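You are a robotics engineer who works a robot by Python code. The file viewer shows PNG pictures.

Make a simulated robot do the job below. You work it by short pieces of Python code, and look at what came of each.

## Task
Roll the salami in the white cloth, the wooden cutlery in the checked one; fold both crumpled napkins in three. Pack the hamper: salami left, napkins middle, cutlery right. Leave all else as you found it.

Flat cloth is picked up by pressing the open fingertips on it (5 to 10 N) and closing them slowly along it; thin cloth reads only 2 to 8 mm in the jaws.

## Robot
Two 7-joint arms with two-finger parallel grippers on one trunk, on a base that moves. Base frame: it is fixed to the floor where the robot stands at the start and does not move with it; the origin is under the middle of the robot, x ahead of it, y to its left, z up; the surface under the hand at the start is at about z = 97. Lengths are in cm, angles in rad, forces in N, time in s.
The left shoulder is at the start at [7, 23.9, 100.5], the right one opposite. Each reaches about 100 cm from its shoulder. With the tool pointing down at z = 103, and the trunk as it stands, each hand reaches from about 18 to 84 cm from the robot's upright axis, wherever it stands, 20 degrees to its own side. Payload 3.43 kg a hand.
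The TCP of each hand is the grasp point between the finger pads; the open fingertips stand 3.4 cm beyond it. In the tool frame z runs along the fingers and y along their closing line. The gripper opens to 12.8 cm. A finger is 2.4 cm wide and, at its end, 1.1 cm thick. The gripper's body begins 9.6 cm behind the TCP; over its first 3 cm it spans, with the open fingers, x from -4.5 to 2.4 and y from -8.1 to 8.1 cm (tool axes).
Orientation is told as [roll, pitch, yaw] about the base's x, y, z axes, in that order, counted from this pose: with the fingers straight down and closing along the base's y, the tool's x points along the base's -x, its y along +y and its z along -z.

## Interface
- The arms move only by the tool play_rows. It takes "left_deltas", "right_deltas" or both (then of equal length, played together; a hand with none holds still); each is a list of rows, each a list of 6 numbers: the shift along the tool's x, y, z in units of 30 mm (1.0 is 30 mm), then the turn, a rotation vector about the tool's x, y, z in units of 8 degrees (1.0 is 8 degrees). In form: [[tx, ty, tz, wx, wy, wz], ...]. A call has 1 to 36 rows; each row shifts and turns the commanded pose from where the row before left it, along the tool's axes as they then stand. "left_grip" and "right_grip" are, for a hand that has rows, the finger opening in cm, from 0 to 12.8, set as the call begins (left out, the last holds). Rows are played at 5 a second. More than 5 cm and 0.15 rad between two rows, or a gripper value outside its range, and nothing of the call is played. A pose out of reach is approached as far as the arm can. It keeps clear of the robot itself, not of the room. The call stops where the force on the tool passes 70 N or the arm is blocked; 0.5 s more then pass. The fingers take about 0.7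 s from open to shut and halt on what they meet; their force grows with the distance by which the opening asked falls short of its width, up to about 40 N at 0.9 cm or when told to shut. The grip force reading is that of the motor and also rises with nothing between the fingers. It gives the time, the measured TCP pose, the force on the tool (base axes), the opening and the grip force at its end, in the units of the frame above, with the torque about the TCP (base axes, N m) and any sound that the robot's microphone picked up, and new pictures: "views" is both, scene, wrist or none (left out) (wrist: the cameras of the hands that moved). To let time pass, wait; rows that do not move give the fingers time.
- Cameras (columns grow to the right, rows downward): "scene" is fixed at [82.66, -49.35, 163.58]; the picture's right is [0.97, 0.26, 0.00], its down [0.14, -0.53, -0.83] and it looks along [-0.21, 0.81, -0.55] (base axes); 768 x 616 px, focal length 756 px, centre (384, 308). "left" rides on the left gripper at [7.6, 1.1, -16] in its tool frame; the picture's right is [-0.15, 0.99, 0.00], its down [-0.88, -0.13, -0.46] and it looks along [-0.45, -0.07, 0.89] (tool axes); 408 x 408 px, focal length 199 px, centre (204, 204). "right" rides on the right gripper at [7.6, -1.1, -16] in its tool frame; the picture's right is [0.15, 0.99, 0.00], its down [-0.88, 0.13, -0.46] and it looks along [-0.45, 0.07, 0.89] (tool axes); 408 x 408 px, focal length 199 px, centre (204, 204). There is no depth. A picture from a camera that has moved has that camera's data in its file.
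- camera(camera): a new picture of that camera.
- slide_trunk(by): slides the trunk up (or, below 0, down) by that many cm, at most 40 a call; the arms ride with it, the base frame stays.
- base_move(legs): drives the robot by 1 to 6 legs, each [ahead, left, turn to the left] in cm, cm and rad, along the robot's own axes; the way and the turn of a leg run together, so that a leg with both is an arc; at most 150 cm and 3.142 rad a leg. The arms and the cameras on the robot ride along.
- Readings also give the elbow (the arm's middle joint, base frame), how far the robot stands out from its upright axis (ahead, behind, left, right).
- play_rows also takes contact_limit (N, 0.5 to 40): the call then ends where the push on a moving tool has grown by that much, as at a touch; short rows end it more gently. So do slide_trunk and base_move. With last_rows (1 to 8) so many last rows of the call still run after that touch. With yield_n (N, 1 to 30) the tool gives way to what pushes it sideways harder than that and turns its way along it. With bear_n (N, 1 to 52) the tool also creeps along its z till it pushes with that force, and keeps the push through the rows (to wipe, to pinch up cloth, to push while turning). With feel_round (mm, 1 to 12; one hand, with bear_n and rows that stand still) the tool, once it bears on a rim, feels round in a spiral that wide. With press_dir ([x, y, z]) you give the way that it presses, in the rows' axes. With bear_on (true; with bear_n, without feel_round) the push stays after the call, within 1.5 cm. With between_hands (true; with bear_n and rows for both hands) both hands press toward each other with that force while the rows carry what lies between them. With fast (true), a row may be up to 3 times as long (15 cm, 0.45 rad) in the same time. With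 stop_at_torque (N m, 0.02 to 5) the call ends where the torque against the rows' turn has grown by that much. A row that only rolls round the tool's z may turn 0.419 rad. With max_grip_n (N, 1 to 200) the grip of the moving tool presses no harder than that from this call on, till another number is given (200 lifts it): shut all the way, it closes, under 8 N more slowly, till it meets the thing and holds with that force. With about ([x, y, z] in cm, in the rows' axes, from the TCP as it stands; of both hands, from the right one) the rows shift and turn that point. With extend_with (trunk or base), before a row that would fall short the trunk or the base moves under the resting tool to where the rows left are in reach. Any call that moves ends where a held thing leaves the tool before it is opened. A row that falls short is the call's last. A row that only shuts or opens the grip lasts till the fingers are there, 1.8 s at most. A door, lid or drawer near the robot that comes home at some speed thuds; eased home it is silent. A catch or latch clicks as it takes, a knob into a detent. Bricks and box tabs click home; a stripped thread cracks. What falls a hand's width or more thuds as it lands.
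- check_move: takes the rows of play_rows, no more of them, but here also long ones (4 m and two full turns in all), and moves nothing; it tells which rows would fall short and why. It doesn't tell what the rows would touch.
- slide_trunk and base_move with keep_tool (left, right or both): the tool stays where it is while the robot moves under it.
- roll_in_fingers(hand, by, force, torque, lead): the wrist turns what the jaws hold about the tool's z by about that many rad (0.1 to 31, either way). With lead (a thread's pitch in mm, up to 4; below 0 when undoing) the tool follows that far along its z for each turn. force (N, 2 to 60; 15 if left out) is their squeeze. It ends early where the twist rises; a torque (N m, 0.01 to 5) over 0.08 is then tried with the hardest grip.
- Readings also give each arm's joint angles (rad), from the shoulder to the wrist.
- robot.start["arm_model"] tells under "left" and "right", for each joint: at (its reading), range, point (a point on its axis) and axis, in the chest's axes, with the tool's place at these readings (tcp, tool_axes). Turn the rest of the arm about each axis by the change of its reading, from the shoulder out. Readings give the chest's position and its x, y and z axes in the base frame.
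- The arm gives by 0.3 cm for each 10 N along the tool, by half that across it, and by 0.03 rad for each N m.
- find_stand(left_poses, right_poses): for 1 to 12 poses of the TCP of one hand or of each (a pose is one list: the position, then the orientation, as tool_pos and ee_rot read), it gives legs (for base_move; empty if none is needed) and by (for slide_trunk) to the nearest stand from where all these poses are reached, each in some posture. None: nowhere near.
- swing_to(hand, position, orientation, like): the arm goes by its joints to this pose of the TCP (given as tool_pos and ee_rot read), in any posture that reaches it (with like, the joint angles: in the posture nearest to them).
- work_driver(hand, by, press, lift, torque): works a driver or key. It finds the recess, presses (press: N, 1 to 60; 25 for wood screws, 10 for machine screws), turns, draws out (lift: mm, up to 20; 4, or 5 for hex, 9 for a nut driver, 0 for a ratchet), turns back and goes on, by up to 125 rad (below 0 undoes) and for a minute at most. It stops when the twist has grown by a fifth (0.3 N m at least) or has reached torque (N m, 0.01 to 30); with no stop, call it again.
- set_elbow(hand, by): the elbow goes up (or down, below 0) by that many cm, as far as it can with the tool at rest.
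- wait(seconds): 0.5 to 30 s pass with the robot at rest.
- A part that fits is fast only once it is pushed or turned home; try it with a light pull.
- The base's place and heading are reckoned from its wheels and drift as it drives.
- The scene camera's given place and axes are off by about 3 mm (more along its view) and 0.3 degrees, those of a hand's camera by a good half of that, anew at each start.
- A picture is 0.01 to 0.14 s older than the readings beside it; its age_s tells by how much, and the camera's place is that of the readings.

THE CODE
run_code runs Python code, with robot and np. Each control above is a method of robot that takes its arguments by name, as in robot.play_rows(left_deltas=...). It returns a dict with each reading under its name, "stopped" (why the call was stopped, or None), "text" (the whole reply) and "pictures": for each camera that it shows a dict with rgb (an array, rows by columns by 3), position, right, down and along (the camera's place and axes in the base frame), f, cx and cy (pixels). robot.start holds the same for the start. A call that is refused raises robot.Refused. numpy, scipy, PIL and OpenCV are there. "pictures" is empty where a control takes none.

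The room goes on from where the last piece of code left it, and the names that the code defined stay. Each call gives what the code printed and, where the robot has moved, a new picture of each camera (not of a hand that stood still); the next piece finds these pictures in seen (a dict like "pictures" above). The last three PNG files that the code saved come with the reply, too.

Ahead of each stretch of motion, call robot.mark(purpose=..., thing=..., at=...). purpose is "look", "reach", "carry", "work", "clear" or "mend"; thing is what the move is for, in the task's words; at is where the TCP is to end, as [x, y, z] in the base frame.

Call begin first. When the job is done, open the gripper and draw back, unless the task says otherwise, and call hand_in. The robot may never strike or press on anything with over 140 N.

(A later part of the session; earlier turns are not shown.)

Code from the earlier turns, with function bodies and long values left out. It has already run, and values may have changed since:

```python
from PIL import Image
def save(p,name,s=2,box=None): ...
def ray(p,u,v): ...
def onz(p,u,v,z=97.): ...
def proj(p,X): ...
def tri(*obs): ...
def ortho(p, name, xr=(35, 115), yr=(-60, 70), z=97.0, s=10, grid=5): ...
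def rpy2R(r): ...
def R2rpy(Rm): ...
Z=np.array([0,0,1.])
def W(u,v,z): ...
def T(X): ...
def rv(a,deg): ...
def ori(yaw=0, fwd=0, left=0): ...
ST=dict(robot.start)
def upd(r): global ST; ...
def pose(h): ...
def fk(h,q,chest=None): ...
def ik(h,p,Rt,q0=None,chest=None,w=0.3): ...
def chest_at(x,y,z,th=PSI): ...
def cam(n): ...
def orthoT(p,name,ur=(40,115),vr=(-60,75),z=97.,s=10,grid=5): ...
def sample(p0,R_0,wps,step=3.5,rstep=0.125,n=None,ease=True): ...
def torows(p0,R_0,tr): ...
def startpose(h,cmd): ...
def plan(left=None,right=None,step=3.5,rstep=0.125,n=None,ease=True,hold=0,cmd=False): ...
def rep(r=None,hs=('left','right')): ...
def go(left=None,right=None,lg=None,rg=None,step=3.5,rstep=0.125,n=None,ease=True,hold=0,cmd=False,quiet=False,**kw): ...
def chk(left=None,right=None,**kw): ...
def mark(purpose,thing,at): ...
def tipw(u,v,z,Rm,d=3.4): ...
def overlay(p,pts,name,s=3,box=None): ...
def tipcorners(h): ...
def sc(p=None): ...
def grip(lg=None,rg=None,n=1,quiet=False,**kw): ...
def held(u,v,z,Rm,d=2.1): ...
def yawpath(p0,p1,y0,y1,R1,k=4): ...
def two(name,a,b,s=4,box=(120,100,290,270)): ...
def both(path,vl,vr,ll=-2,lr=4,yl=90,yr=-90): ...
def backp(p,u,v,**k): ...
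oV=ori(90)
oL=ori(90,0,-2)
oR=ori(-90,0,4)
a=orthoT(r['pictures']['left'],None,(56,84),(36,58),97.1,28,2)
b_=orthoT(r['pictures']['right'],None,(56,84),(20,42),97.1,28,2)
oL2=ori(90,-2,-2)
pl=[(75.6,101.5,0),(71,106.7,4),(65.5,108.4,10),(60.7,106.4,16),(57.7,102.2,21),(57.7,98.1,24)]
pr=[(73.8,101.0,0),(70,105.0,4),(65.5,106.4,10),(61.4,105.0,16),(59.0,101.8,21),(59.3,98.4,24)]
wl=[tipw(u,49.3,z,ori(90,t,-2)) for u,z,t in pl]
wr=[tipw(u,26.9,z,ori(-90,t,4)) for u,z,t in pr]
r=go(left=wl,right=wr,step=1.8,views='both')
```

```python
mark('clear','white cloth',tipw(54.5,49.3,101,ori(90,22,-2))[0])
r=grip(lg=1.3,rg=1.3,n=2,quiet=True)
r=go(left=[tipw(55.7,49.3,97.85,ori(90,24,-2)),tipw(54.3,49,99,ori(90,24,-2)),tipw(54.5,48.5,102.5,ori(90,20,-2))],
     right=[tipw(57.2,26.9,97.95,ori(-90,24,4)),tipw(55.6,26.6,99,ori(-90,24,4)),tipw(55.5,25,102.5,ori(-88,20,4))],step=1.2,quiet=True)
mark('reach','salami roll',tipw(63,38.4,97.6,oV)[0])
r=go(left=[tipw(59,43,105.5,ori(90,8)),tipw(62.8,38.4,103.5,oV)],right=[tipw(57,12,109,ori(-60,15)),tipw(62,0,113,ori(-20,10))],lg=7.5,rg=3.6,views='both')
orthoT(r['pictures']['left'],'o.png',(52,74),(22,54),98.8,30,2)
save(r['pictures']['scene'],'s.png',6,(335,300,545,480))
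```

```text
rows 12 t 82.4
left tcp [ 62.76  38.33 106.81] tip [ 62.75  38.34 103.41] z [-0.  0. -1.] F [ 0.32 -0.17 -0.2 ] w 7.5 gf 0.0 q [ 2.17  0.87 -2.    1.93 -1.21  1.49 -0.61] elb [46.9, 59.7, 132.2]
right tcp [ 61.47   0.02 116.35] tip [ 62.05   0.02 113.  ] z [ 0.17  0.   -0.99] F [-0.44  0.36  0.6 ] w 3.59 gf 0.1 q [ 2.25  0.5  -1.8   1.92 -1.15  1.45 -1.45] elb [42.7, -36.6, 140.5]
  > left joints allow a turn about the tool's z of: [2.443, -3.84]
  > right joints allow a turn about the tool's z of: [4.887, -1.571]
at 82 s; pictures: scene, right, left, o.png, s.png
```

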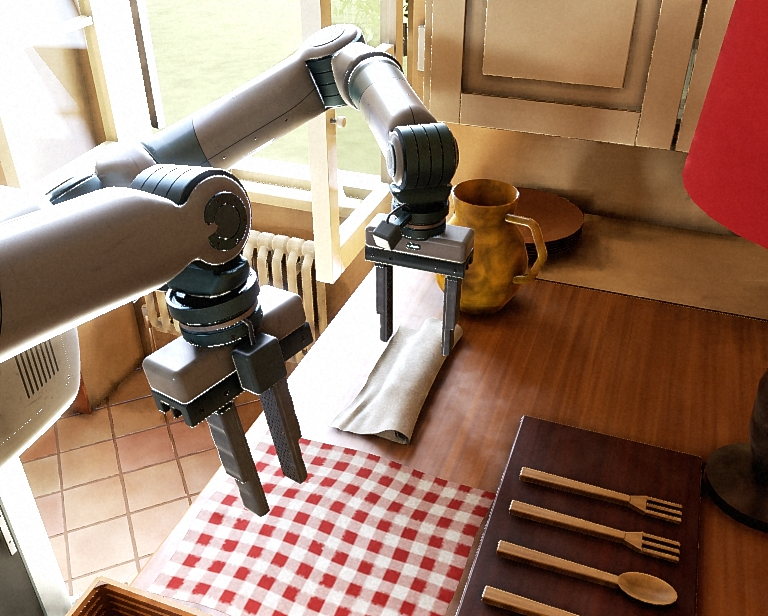

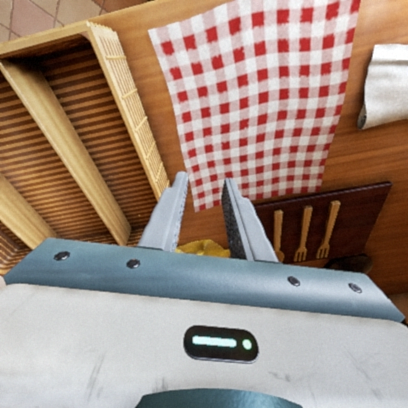

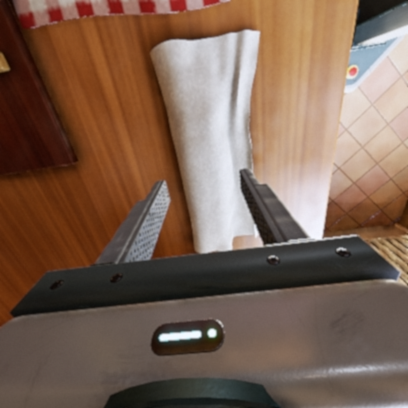

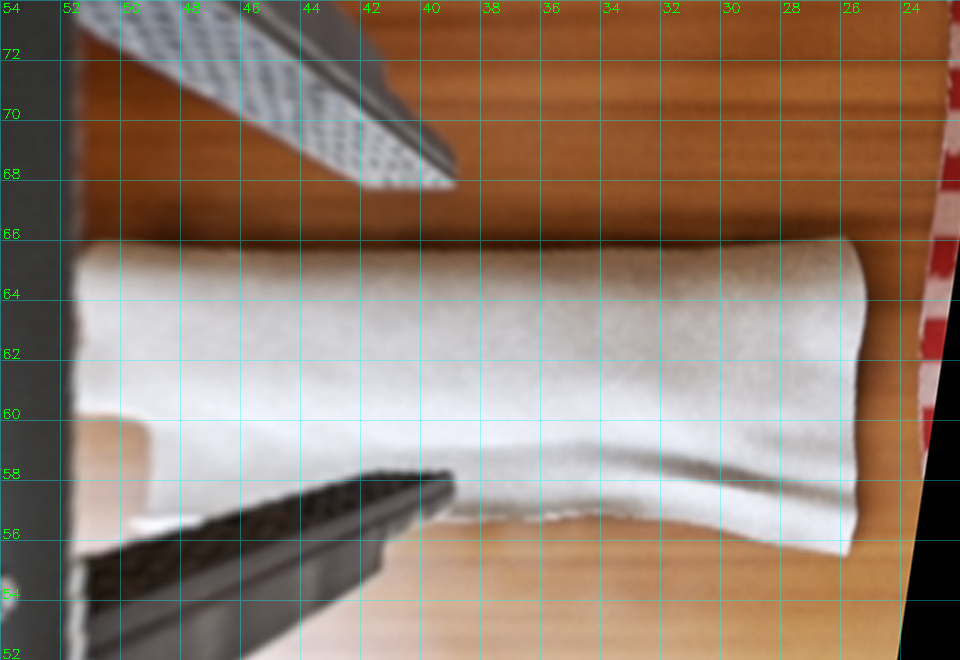

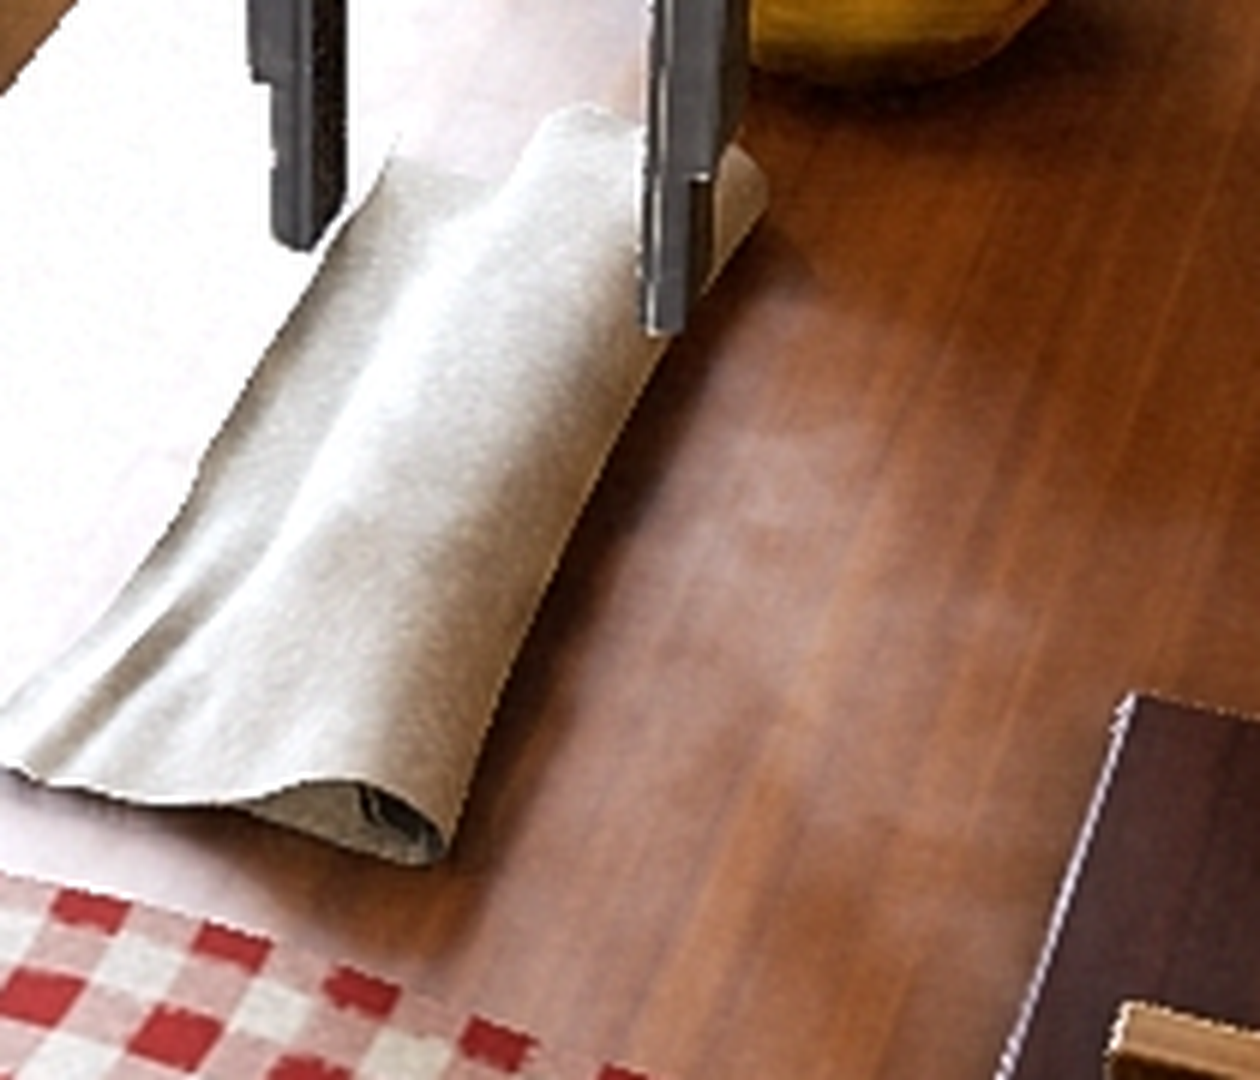

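```python
r=go(left=[tipw(63.1,38.4,97.65,oV)],step=1.5,contact_limit=5)
if not r['stopped']:
    r=grip(lg=0,max_grip_n=15,views='both')
    save(r['pictures']['scene'],'s.png',6,(335,300,545,480))
```

```text
rows 6 t 85.2
left tcp [ 63.17  38.39 101.09] tip [63.16 38.4  97.69] z [-0.  0. -1.] F [ 0.48 -0.76  0.2 ] w 7.5 gf 0.1 q [ 2.08  0.88 -2.03  1.96 -1.3   1.4  -0.58] elb [48.0, 59.8, 129.8]
  > left joints allow a turn about the tool's z of: [2.443, -3.665]
left tcp [ 63.15  38.43 101.06] tip [63.14 38.43 97.66] z [-0.  0. -1.] F [ 0.71 -1.03  0.1 ] w 4.44 gf 12.4 q [ 2.08  0.88 -2.03  1.97 -1.3   1.4  -0.58] elb [48.0, 60.0, 129.7]
  > left_mean force: [0.49, -0.57, 0.1]
  > right_mean force: [-0.48, 0.47, 0.36]
  > left joints allow a turn about the tool's z of: [2.443, -3.665]
at 88 s; pictures: scene, left, s.png
```

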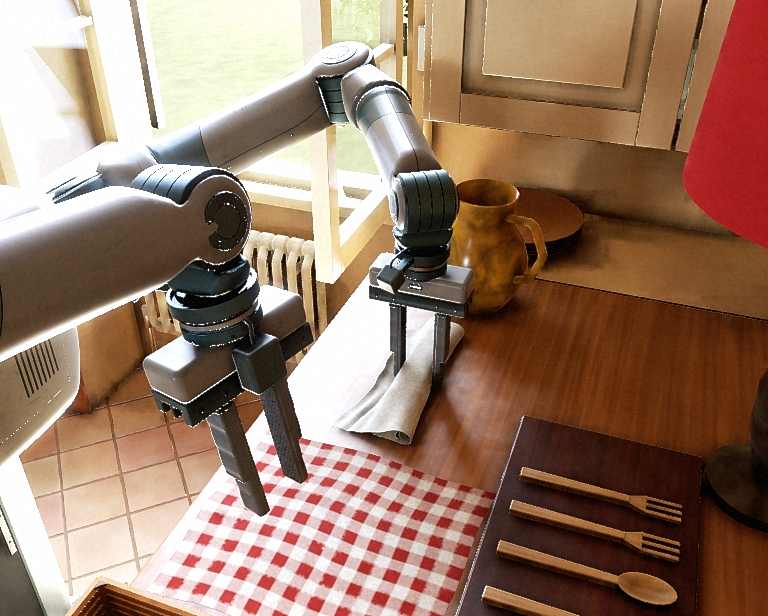

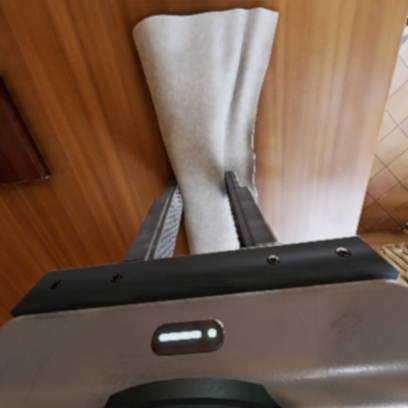

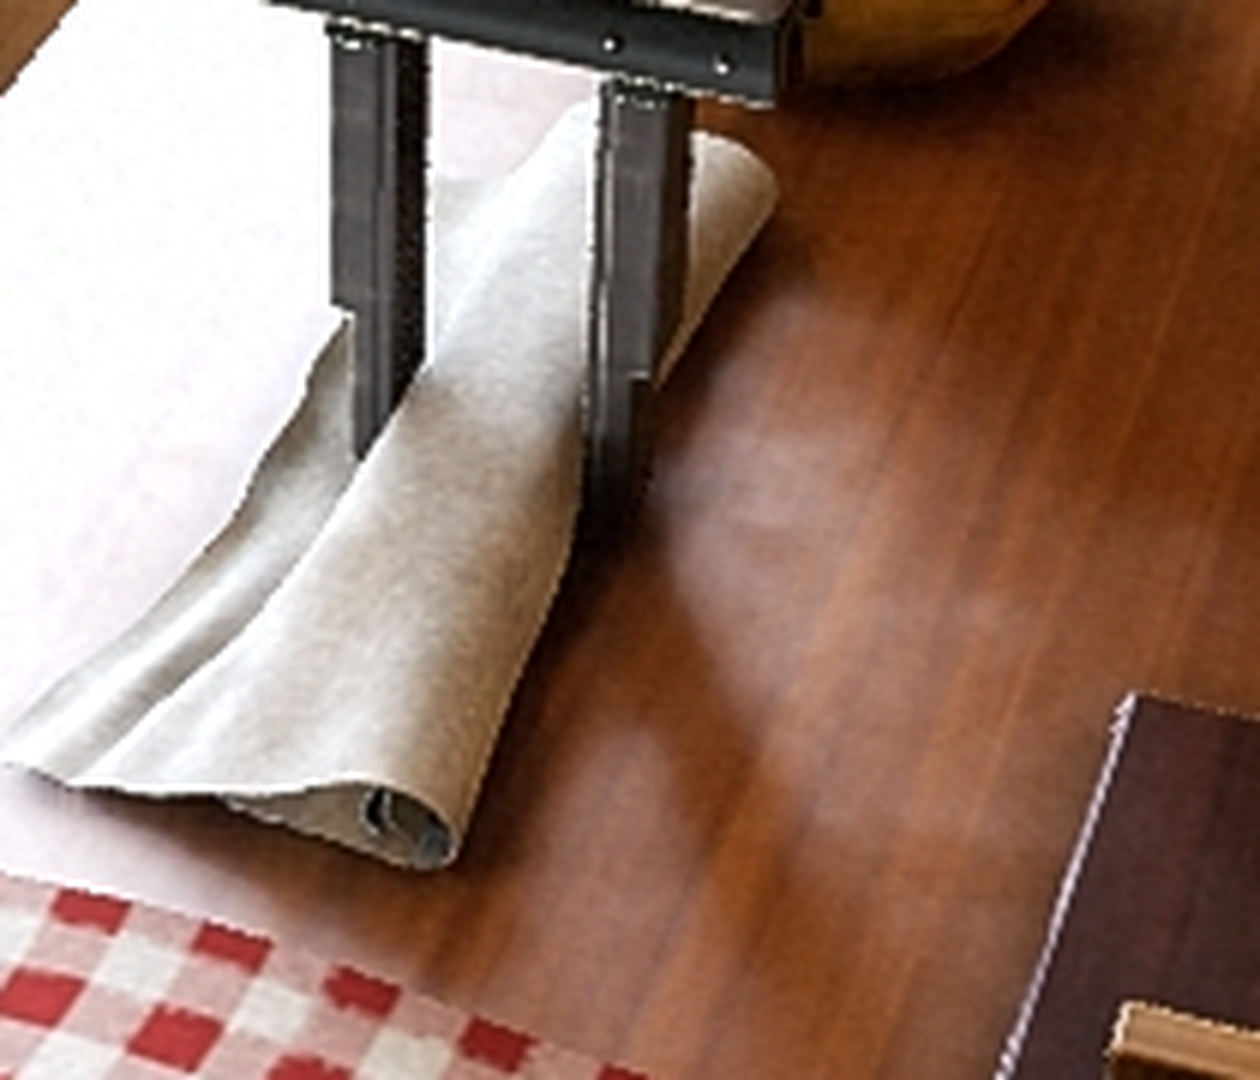

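```python
wl=[tipw(64,38.4,102,oV)+(2.,),tipw(72,38.6,104,oV),tipw(81,41,104,oV),tipw(84,46,103.6,oV),tipw(85.5,49,102.6,oV)+(2.5,)]
chk(left=wl+[tipw(81,49,97.7,oV)])
mark('carry','salami roll',tipw(81.3,49,97.7,oV)[0])
r=go(left=wl,step=3,views='both')
save(r['pictures']['scene'],'s.png',6,(470,260,660,430))
save(r['pictures']['left'],'l.png',3,(80,0,330,270))
```

```text
14 every row is in reach
rows 13 t 91.4
left tcp [ 85.53  49.   106.06] tip [ 85.54  49.   102.66] z [ 0. -0. -1.] F [ 0.66 -0.54 -2.  ] w 4.44 gf 12.1 q [ 1.91  0.56 -1.97  0.84 -1.22  1.6  -1.35] elb [56.5, 48.1, 127.8]
  > left joints allow a turn about the tool's z of: [1.571, -4.363]
at 91 s; pictures: scene, left, s.png, l.png
```

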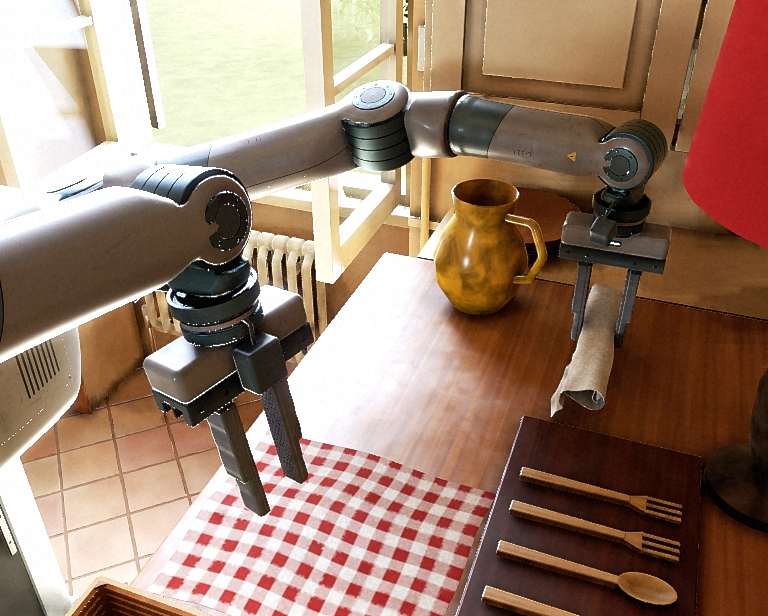

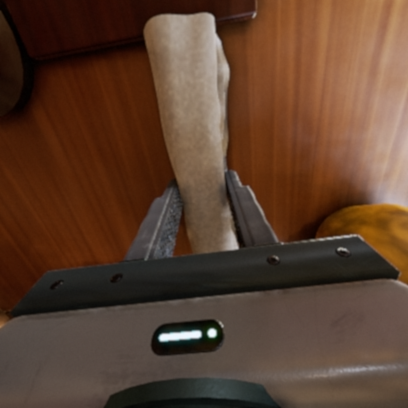

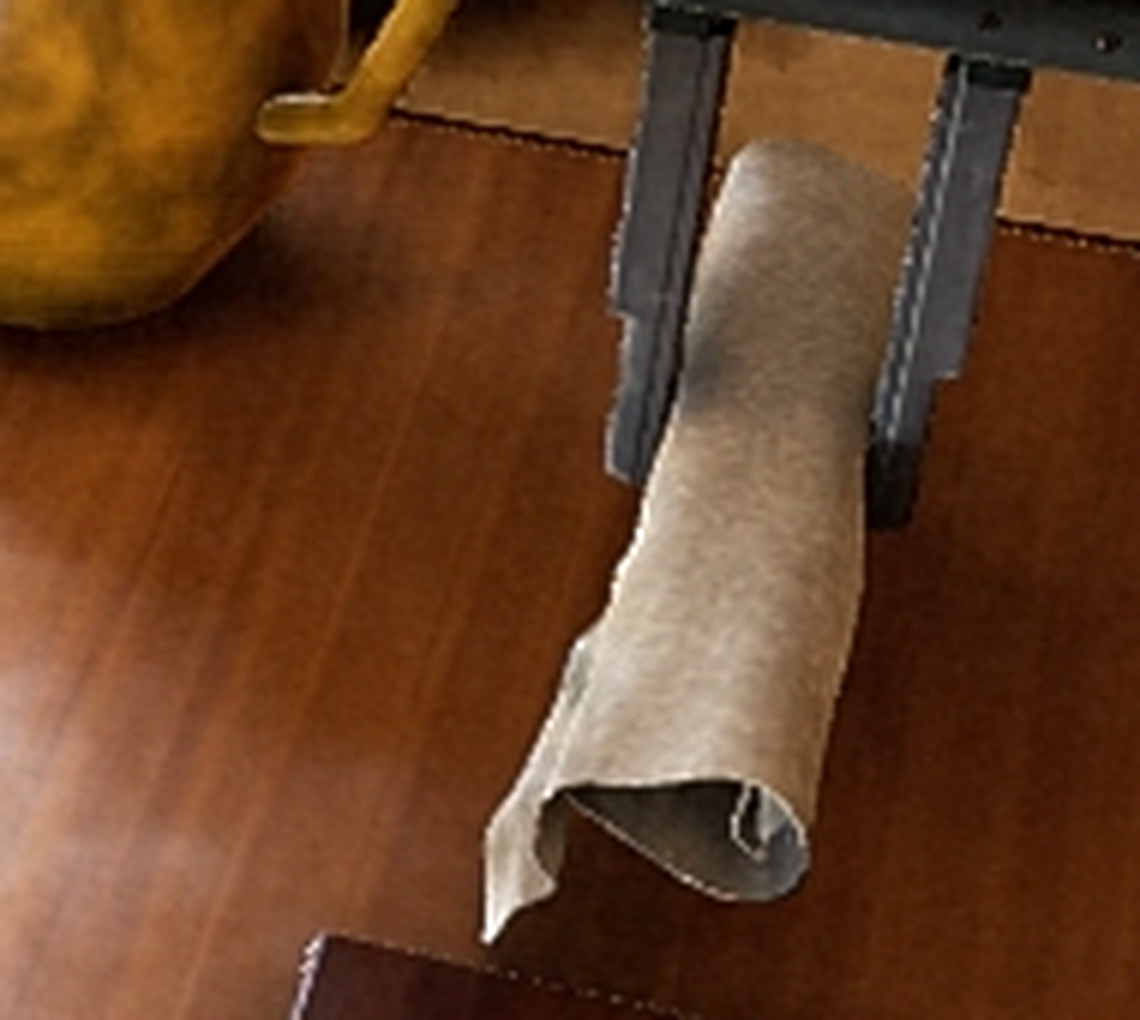

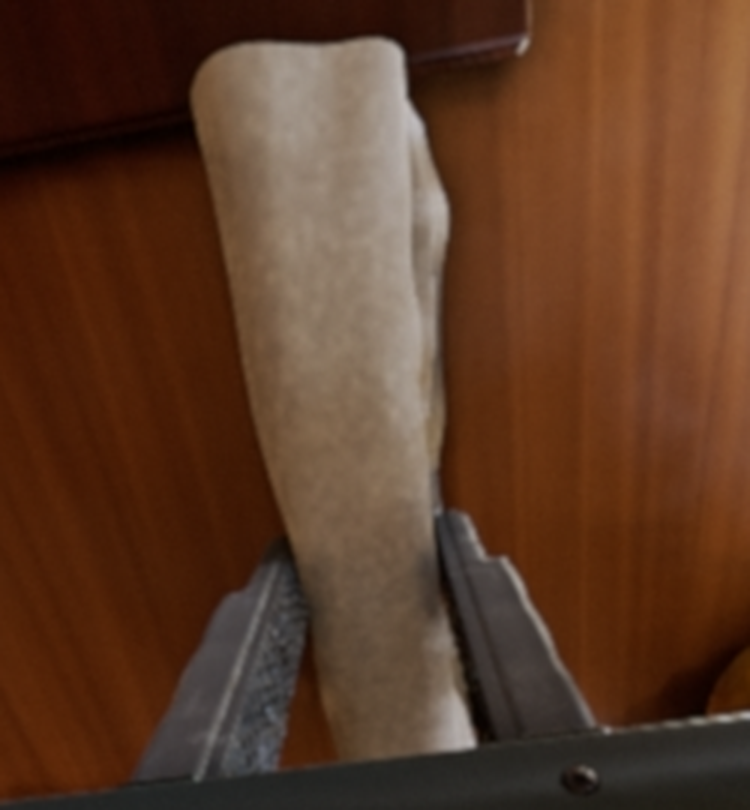

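```python
wl=[tipw(u,49,z,oV) for u,z in[(85.2,101.3),(83.6,100.5),(82.0,99.4),(81.0,98.3),(80.7,97.7)]]
r=go(left=wl,step=.8,views='both')
save(r['pictures']['scene'],'s0.png',6,(470,260,660,440))
if abs(ST['left_force'][2])<10:
    mark('clear','salami roll',tipw(80.7,49,104,oV)[0])
    r=grip(lg=6.2,quiet=True)
    r=go(left=[tipw(80.7,49,103,oV)],step=2,views='both')
    save(r['pictures']['scene'],'s.png',6,(470,260,660,440))
    orthoT(r['pictures']['left'],'o.png',(70,92),(32,64),98.8,30,2)
```

```text
rows 11 t 94.0
left tcp [ 80.71  49.   101.19] tip [80.72 49.   97.79] z [ 0. -0. -1.] F [ 1.6  -0.94 -0.1 ] w 4.44 gf 12.1 q [ 1.93  0.71 -2.02  1.19 -1.25  1.48 -1.17] elb [53.6, 54.0, 127.0]
  > left joints allow a turn about the tool's z of: [1.745, -4.189]
rows 5 t 96.1
left tcp [ 80.71  49.05 106.36] tip [ 80.71  49.04 102.96] z [ 0. -0. -1.] F [ 0.81 -1.02 -0.3 ] w 6.24 gf 0.1 q [ 1.98  0.7  -1.99  1.13 -1.23  1.57 -1.2 ] elb [53.3, 53.4, 129.1]
  > left joints allow a turn about the tool's z of: [1.745, -4.363]
at 96 s; pictures: scene, left, s0.png, s.png, o.png
```

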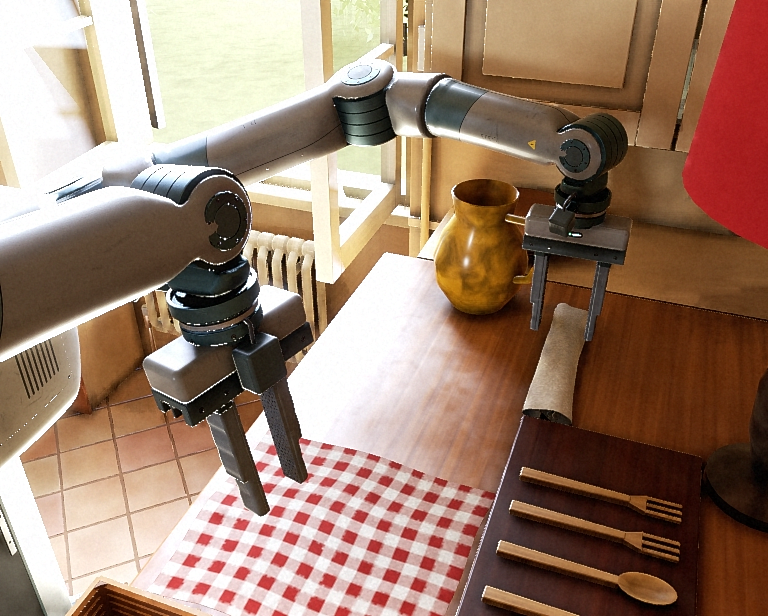

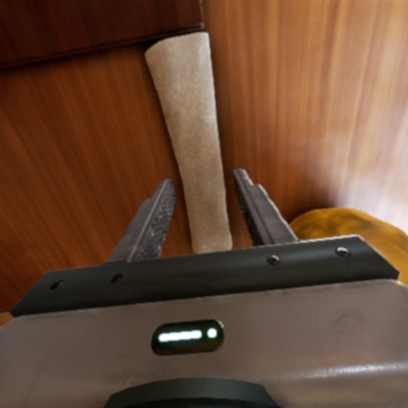

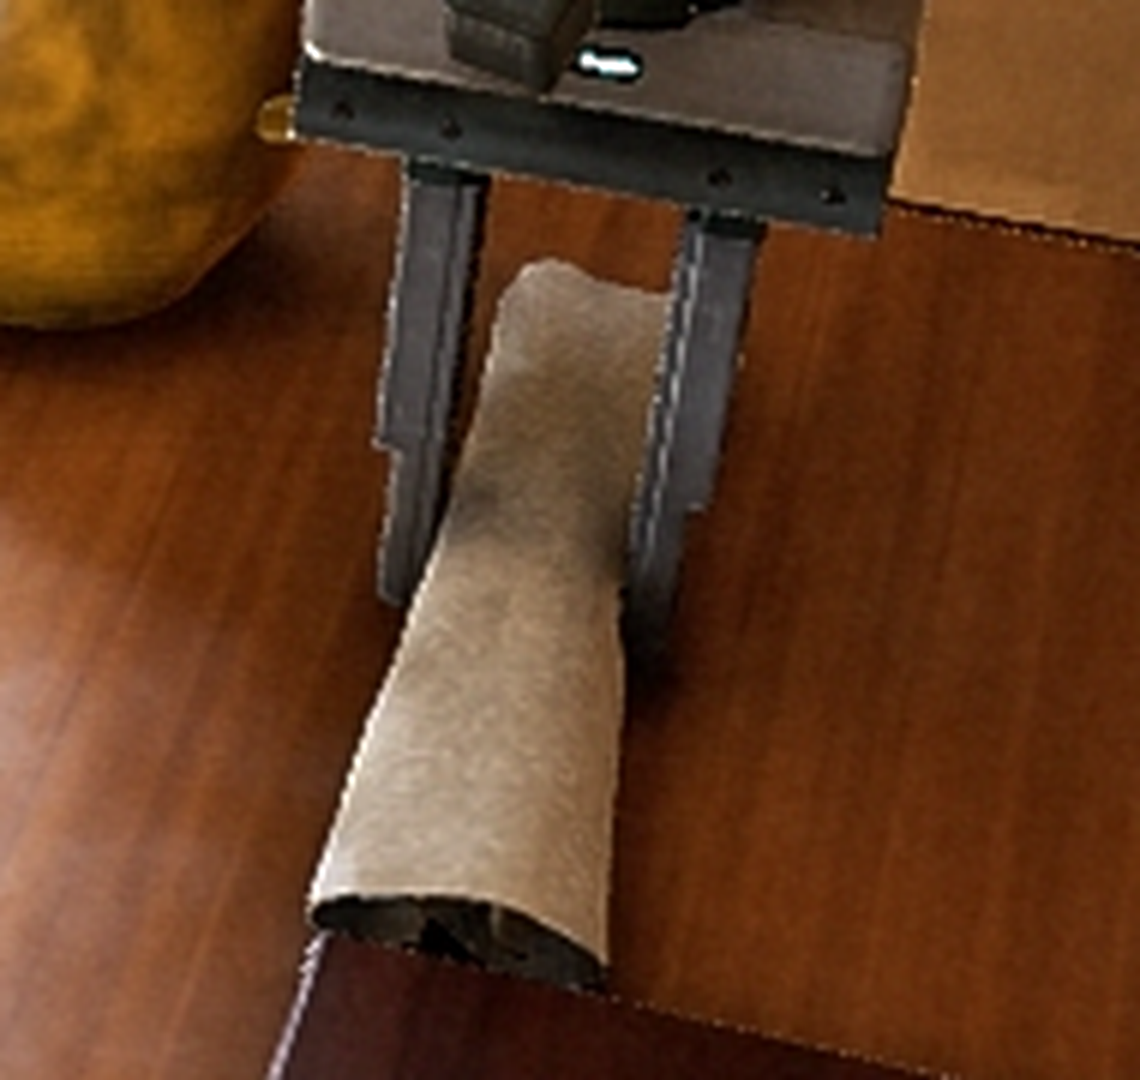

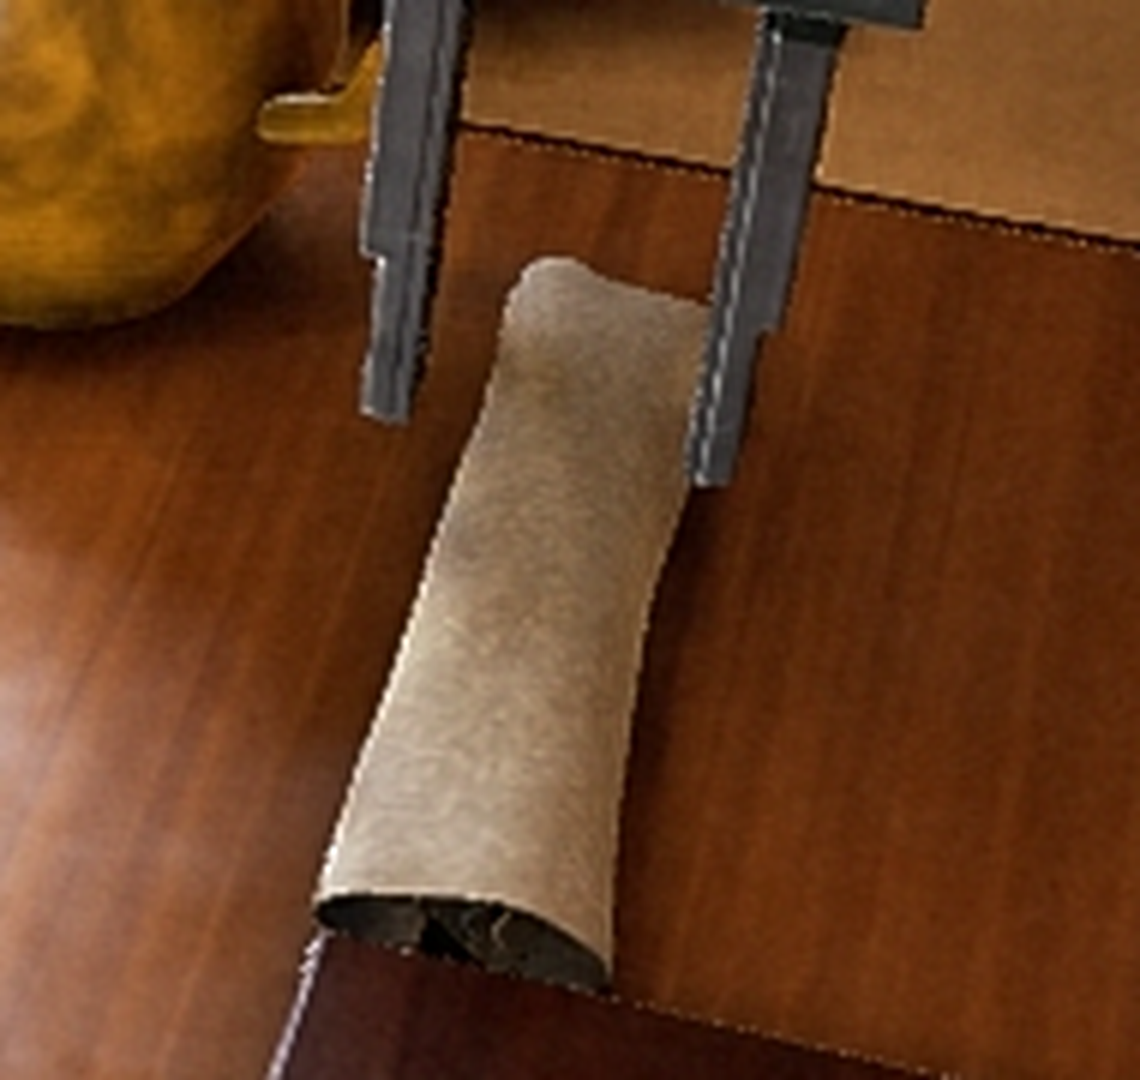

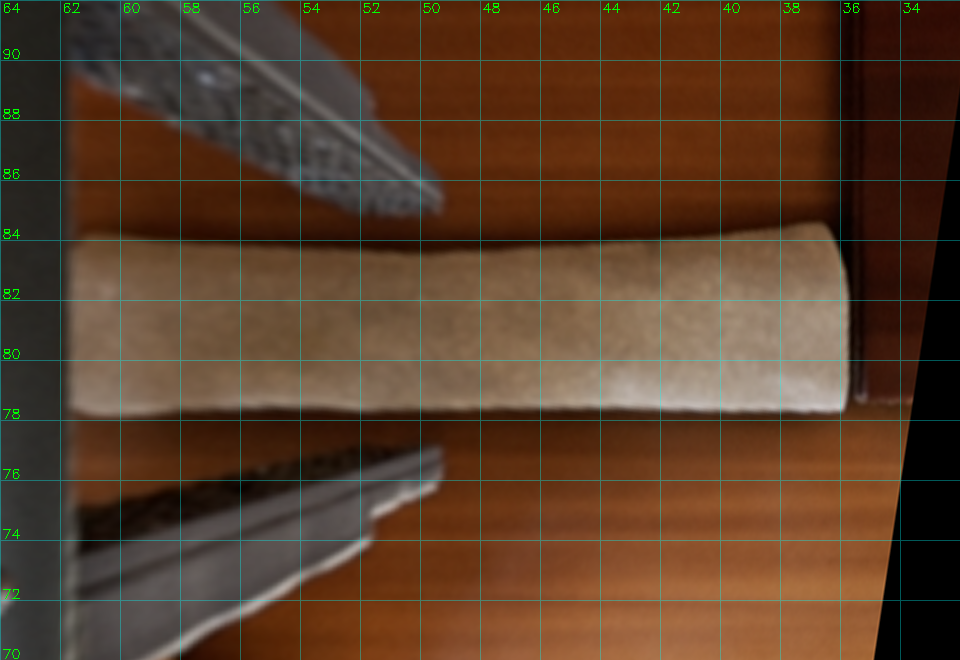

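```python
oF=ori(0,15)
wl=[tipw(81,42,105,ori(70,4)),tipw(84.5,27,105,ori(10,14)),tipw(86.2,24.1,102.2,oF)]
wr=[tipw(64,-27,116,ori(0,10))]
chk(left=wl,right=wr)
mark('reach','wooden fork',tipw(87,24.1,99,oF)[0])
r=go(left=wl,right=wr,lg=3.6,views='both')
PD=r['pictures']
orthoT(PD['left'],'o.png',(76,102),(2,32),99.5,32,2)
orthoT(PD['right'],'or.png',(42,112),(-60,25),97.5,14,5)
```

```text
15 every row is in reach
rows 15 t 100.5
left tcp [ 85.22  24.11 105.59] tip [ 86.1   24.11 102.31] z [ 0.26  0.   -0.97] F [ 0.65 -0.44  0.4 ] w 3.54 gf 0.1 q [ 1.91  0.4  -1.85  1.3  -1.43  1.35 -2.27] elb [58.3, 41.6, 129.3]
right tcp [ 63.57 -27.   119.26] tip [ 64.16 -27.   115.91] z [ 0.17  0.   -0.99] F [-0.13  1.29  0.4 ] w 3.59 gf 0.2 q [ 2.28  1.   -1.8   1.83 -1.24  1.71 -2.33] elb [30.3, -52.2, 132.7]
  > left joints allow a turn about the tool's z of: [0.698, -5.411]
  > right joints allow a turn about the tool's z of: [5.411, -0.698]
at 101 s; pictures: scene, right, left, o.png, or.png
```

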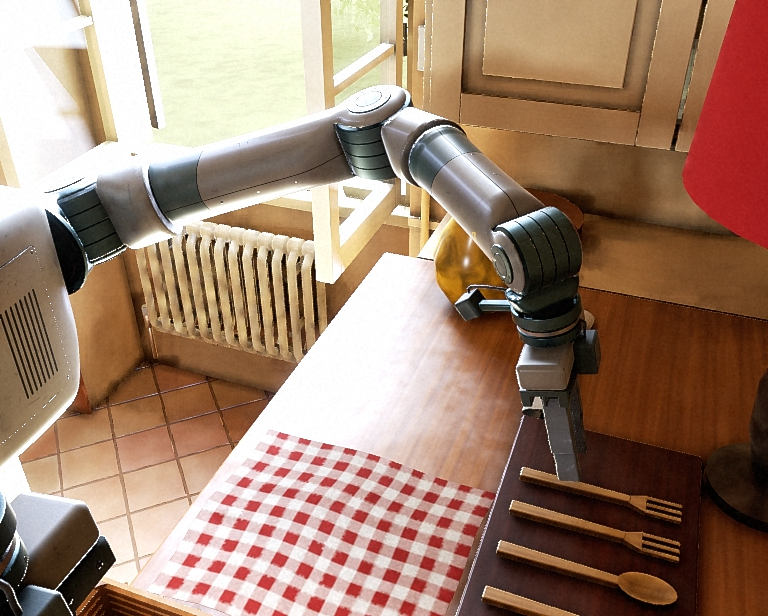

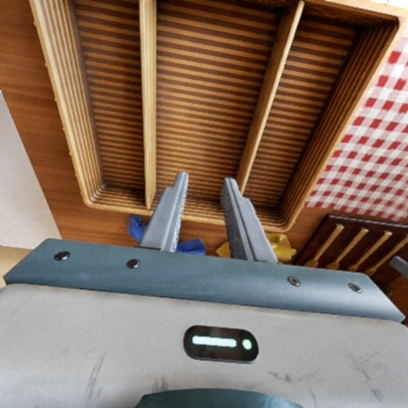

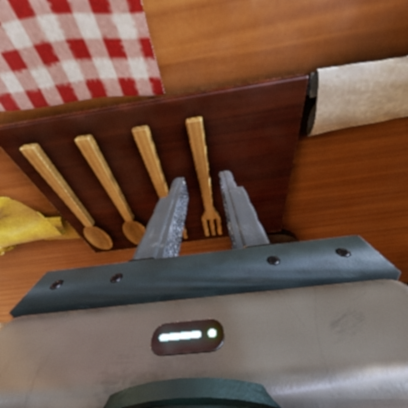

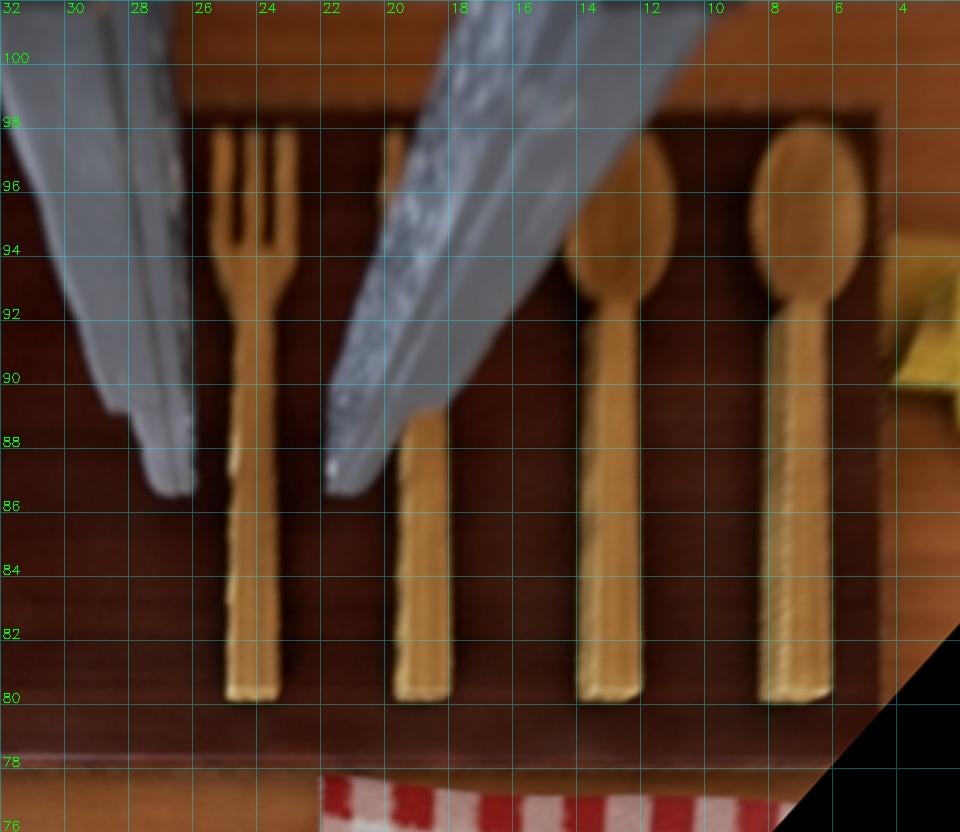

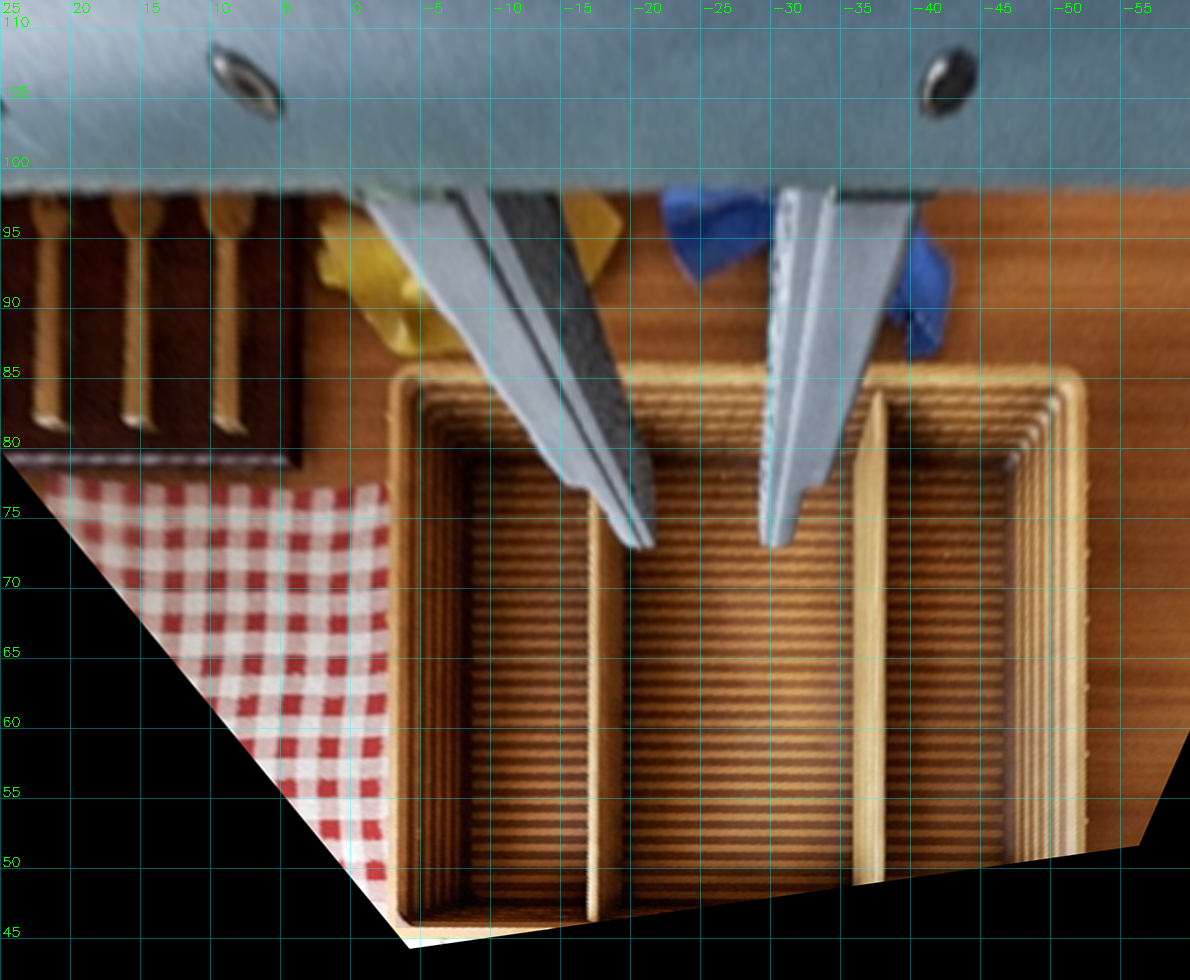

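```python
r=go(left=[tipw(87.05,24.1,98.7,oF)],step=1.2,contact_limit=4)
ZG=T(pose('left')[0]+pose('left')[1][:,2]*3.4)
if ZG[2]<99.1:
    r=grip(lg=0,max_grip_n=15)
    oFp=rv(Z,90)@oF
    if 1.0<ST['left_gripper_width']<1.8:
        wl=[tipw(86,24,102.5,oF)+(2.,),tipw(74,16,104.5,rv(Z,42)@oF),tipw(61.5,7.7,101.5,oFp),tipw(60.2,7.4,99.0,oFp)+(2.,)]
        chk(left=wl)
        mark('carry','wooden fork',tipw(60.2,7.4,97.6,oFp)[0])
        r=go(left=wl,views='both')
        orthoT(r['pictures']['left'],'o.png',(44,80),(-8,28),97.1,26,2)
```

```text
rows 5 t 102.5
left tcp [ 86.15  24.05 102.01] tip [87.03 24.05 98.73] z [ 0.26  0.   -0.97] F [-1.21 -0.93  2.7 ] w 3.54 gf 0.0 q [ 1.86  0.39 -1.87  1.28 -1.47  1.3  -2.28] elb [59.0, 41.2, 127.2]
  > left joints allow a turn about the tool's z of: [0.698, -5.411]
left tcp [ 86.17  24.04 102.01] tip [87.04 24.04 98.72] z [ 0.26  0.   -0.97] F [ 1.25 -0.48  3.6 ] w 1.3 gf 12.4 q [ 1.86  0.39 -1.86  1.27 -1.46  1.31 -2.28] elb [59.0, 41.1, 127.2]
  > left_mean force: [0.47, -0.93, 2.7]
  > right_mean force: [0.02, 0.83, 0.59]
  > left joints allow a turn about the tool's z of: [0.698, -5.411]
18 every row is in reach
rows 18 t 108.9
left tcp [ 60.2    6.48 102.21] tip [60.2   7.37 98.93] z [-0.    0.26 -0.97] F [ 0.72 -1.13  0.2 ] w 1.3 gf 12.0 q [ 2.09  0.03 -1.97  1.7  -1.1   1.45 -0.11] elb [56.1, 26.3, 136.5]
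  > left joints allow a turn about the tool's z of: [2.967, -2.967]
at 109 s; pictures: scene, left, o.png
```

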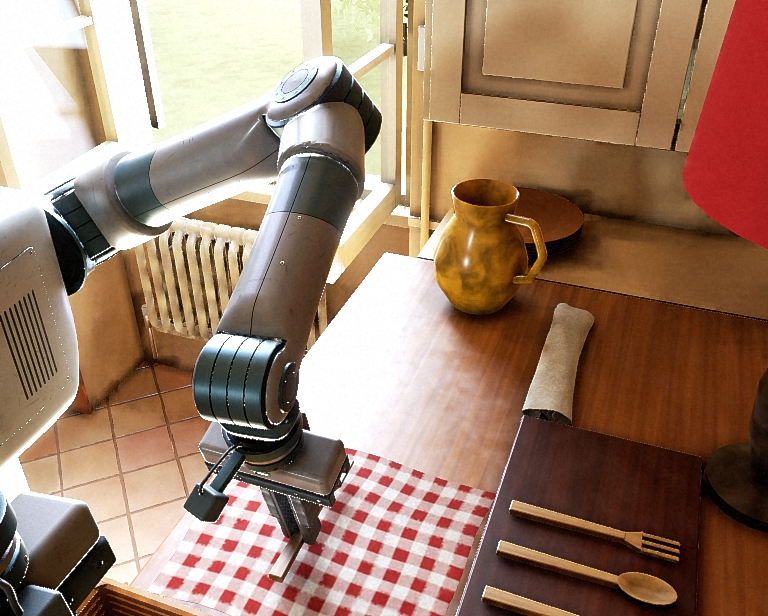

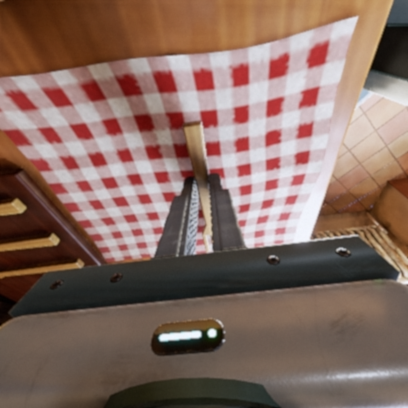

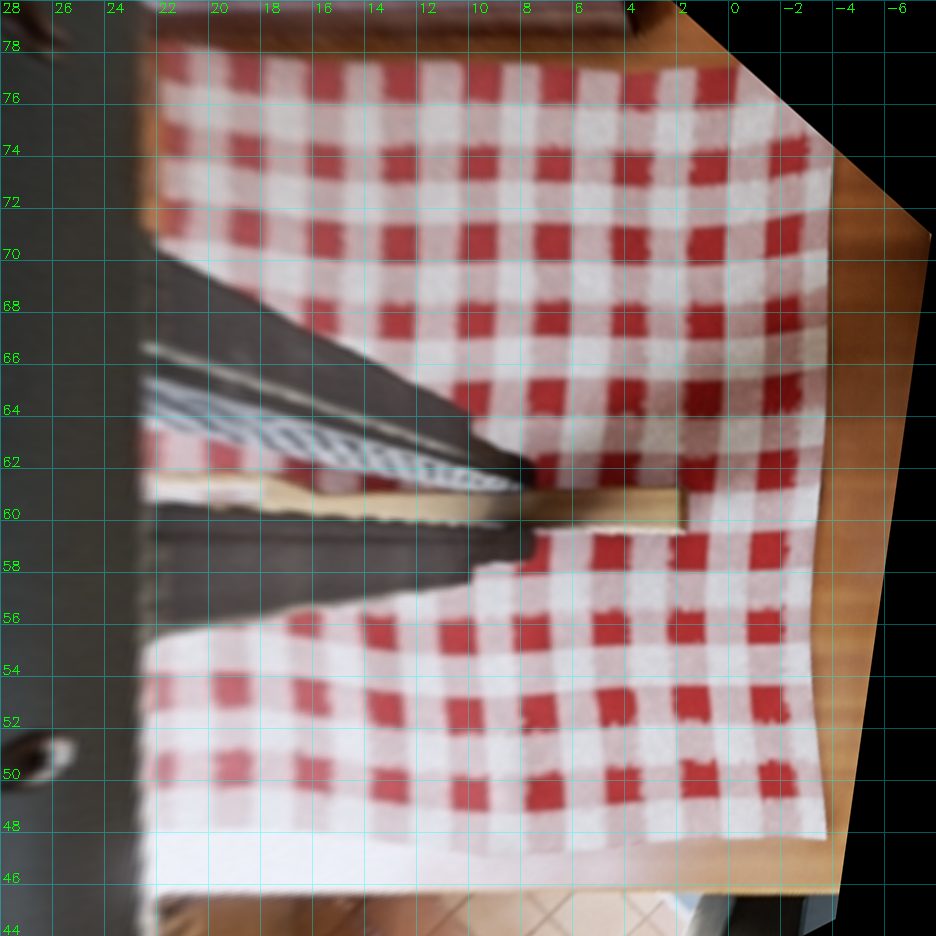

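```python
r=go(left=[tipw(60.2,7.4,97.55,oFp)],step=.6,contact_limit=4)
mark('clear','wooden fork',tipw(60.2,7.2,100.5,oFp)[0])
r=grip(lg=2.6,quiet=True)
mark('reach','wooden fork',tipw(87.05,18.7,98.8,oF)[0])
wl=[tipw(60.2,7.1,100.3,oFp)+(2.,),tipw(72,13,104.5,rv(Z,48)@oF),tipw(85,18.5,103.6,oF),tipw(86.3,18.7,101.5,oF)+(2.,)]
r=go(left=wl,lg=3.2,views='both')
orthoT(r['pictures']['left'],'o.png',(76,102),(2,32),99.4,32,2)
```

```text
rows 4 t 110.1
left tcp [ 60.15   6.57 100.81] tip [60.16  7.44 97.52] z [ 0.    0.26 -0.97] F [ 0.56 -0.55  0.2 ] w 1.3 gf 11.9 q [ 2.07  0.04 -1.98  1.71 -1.12  1.42 -0.09] elb [56.5, 26.4, 135.7]
  > left joints allow a turn about the tool's z of: [2.967, -2.967]
rows 17 t 114.5
left tcp [ 85.42  18.64 104.78] tip [ 86.3   18.64 101.5 ] z [ 0.26  0.   -0.97] F [ 1.06 -0.6   0.3 ] w 3.19 gf 0.0 q [ 1.89  0.3  -1.84  1.25 -1.44  1.35 -2.22] elb [59.2, 37.3, 128.8]
  > left joints allow a turn about the tool's z of: [0.698, -5.411]
at 114 s; pictures: scene, left, o.png
```

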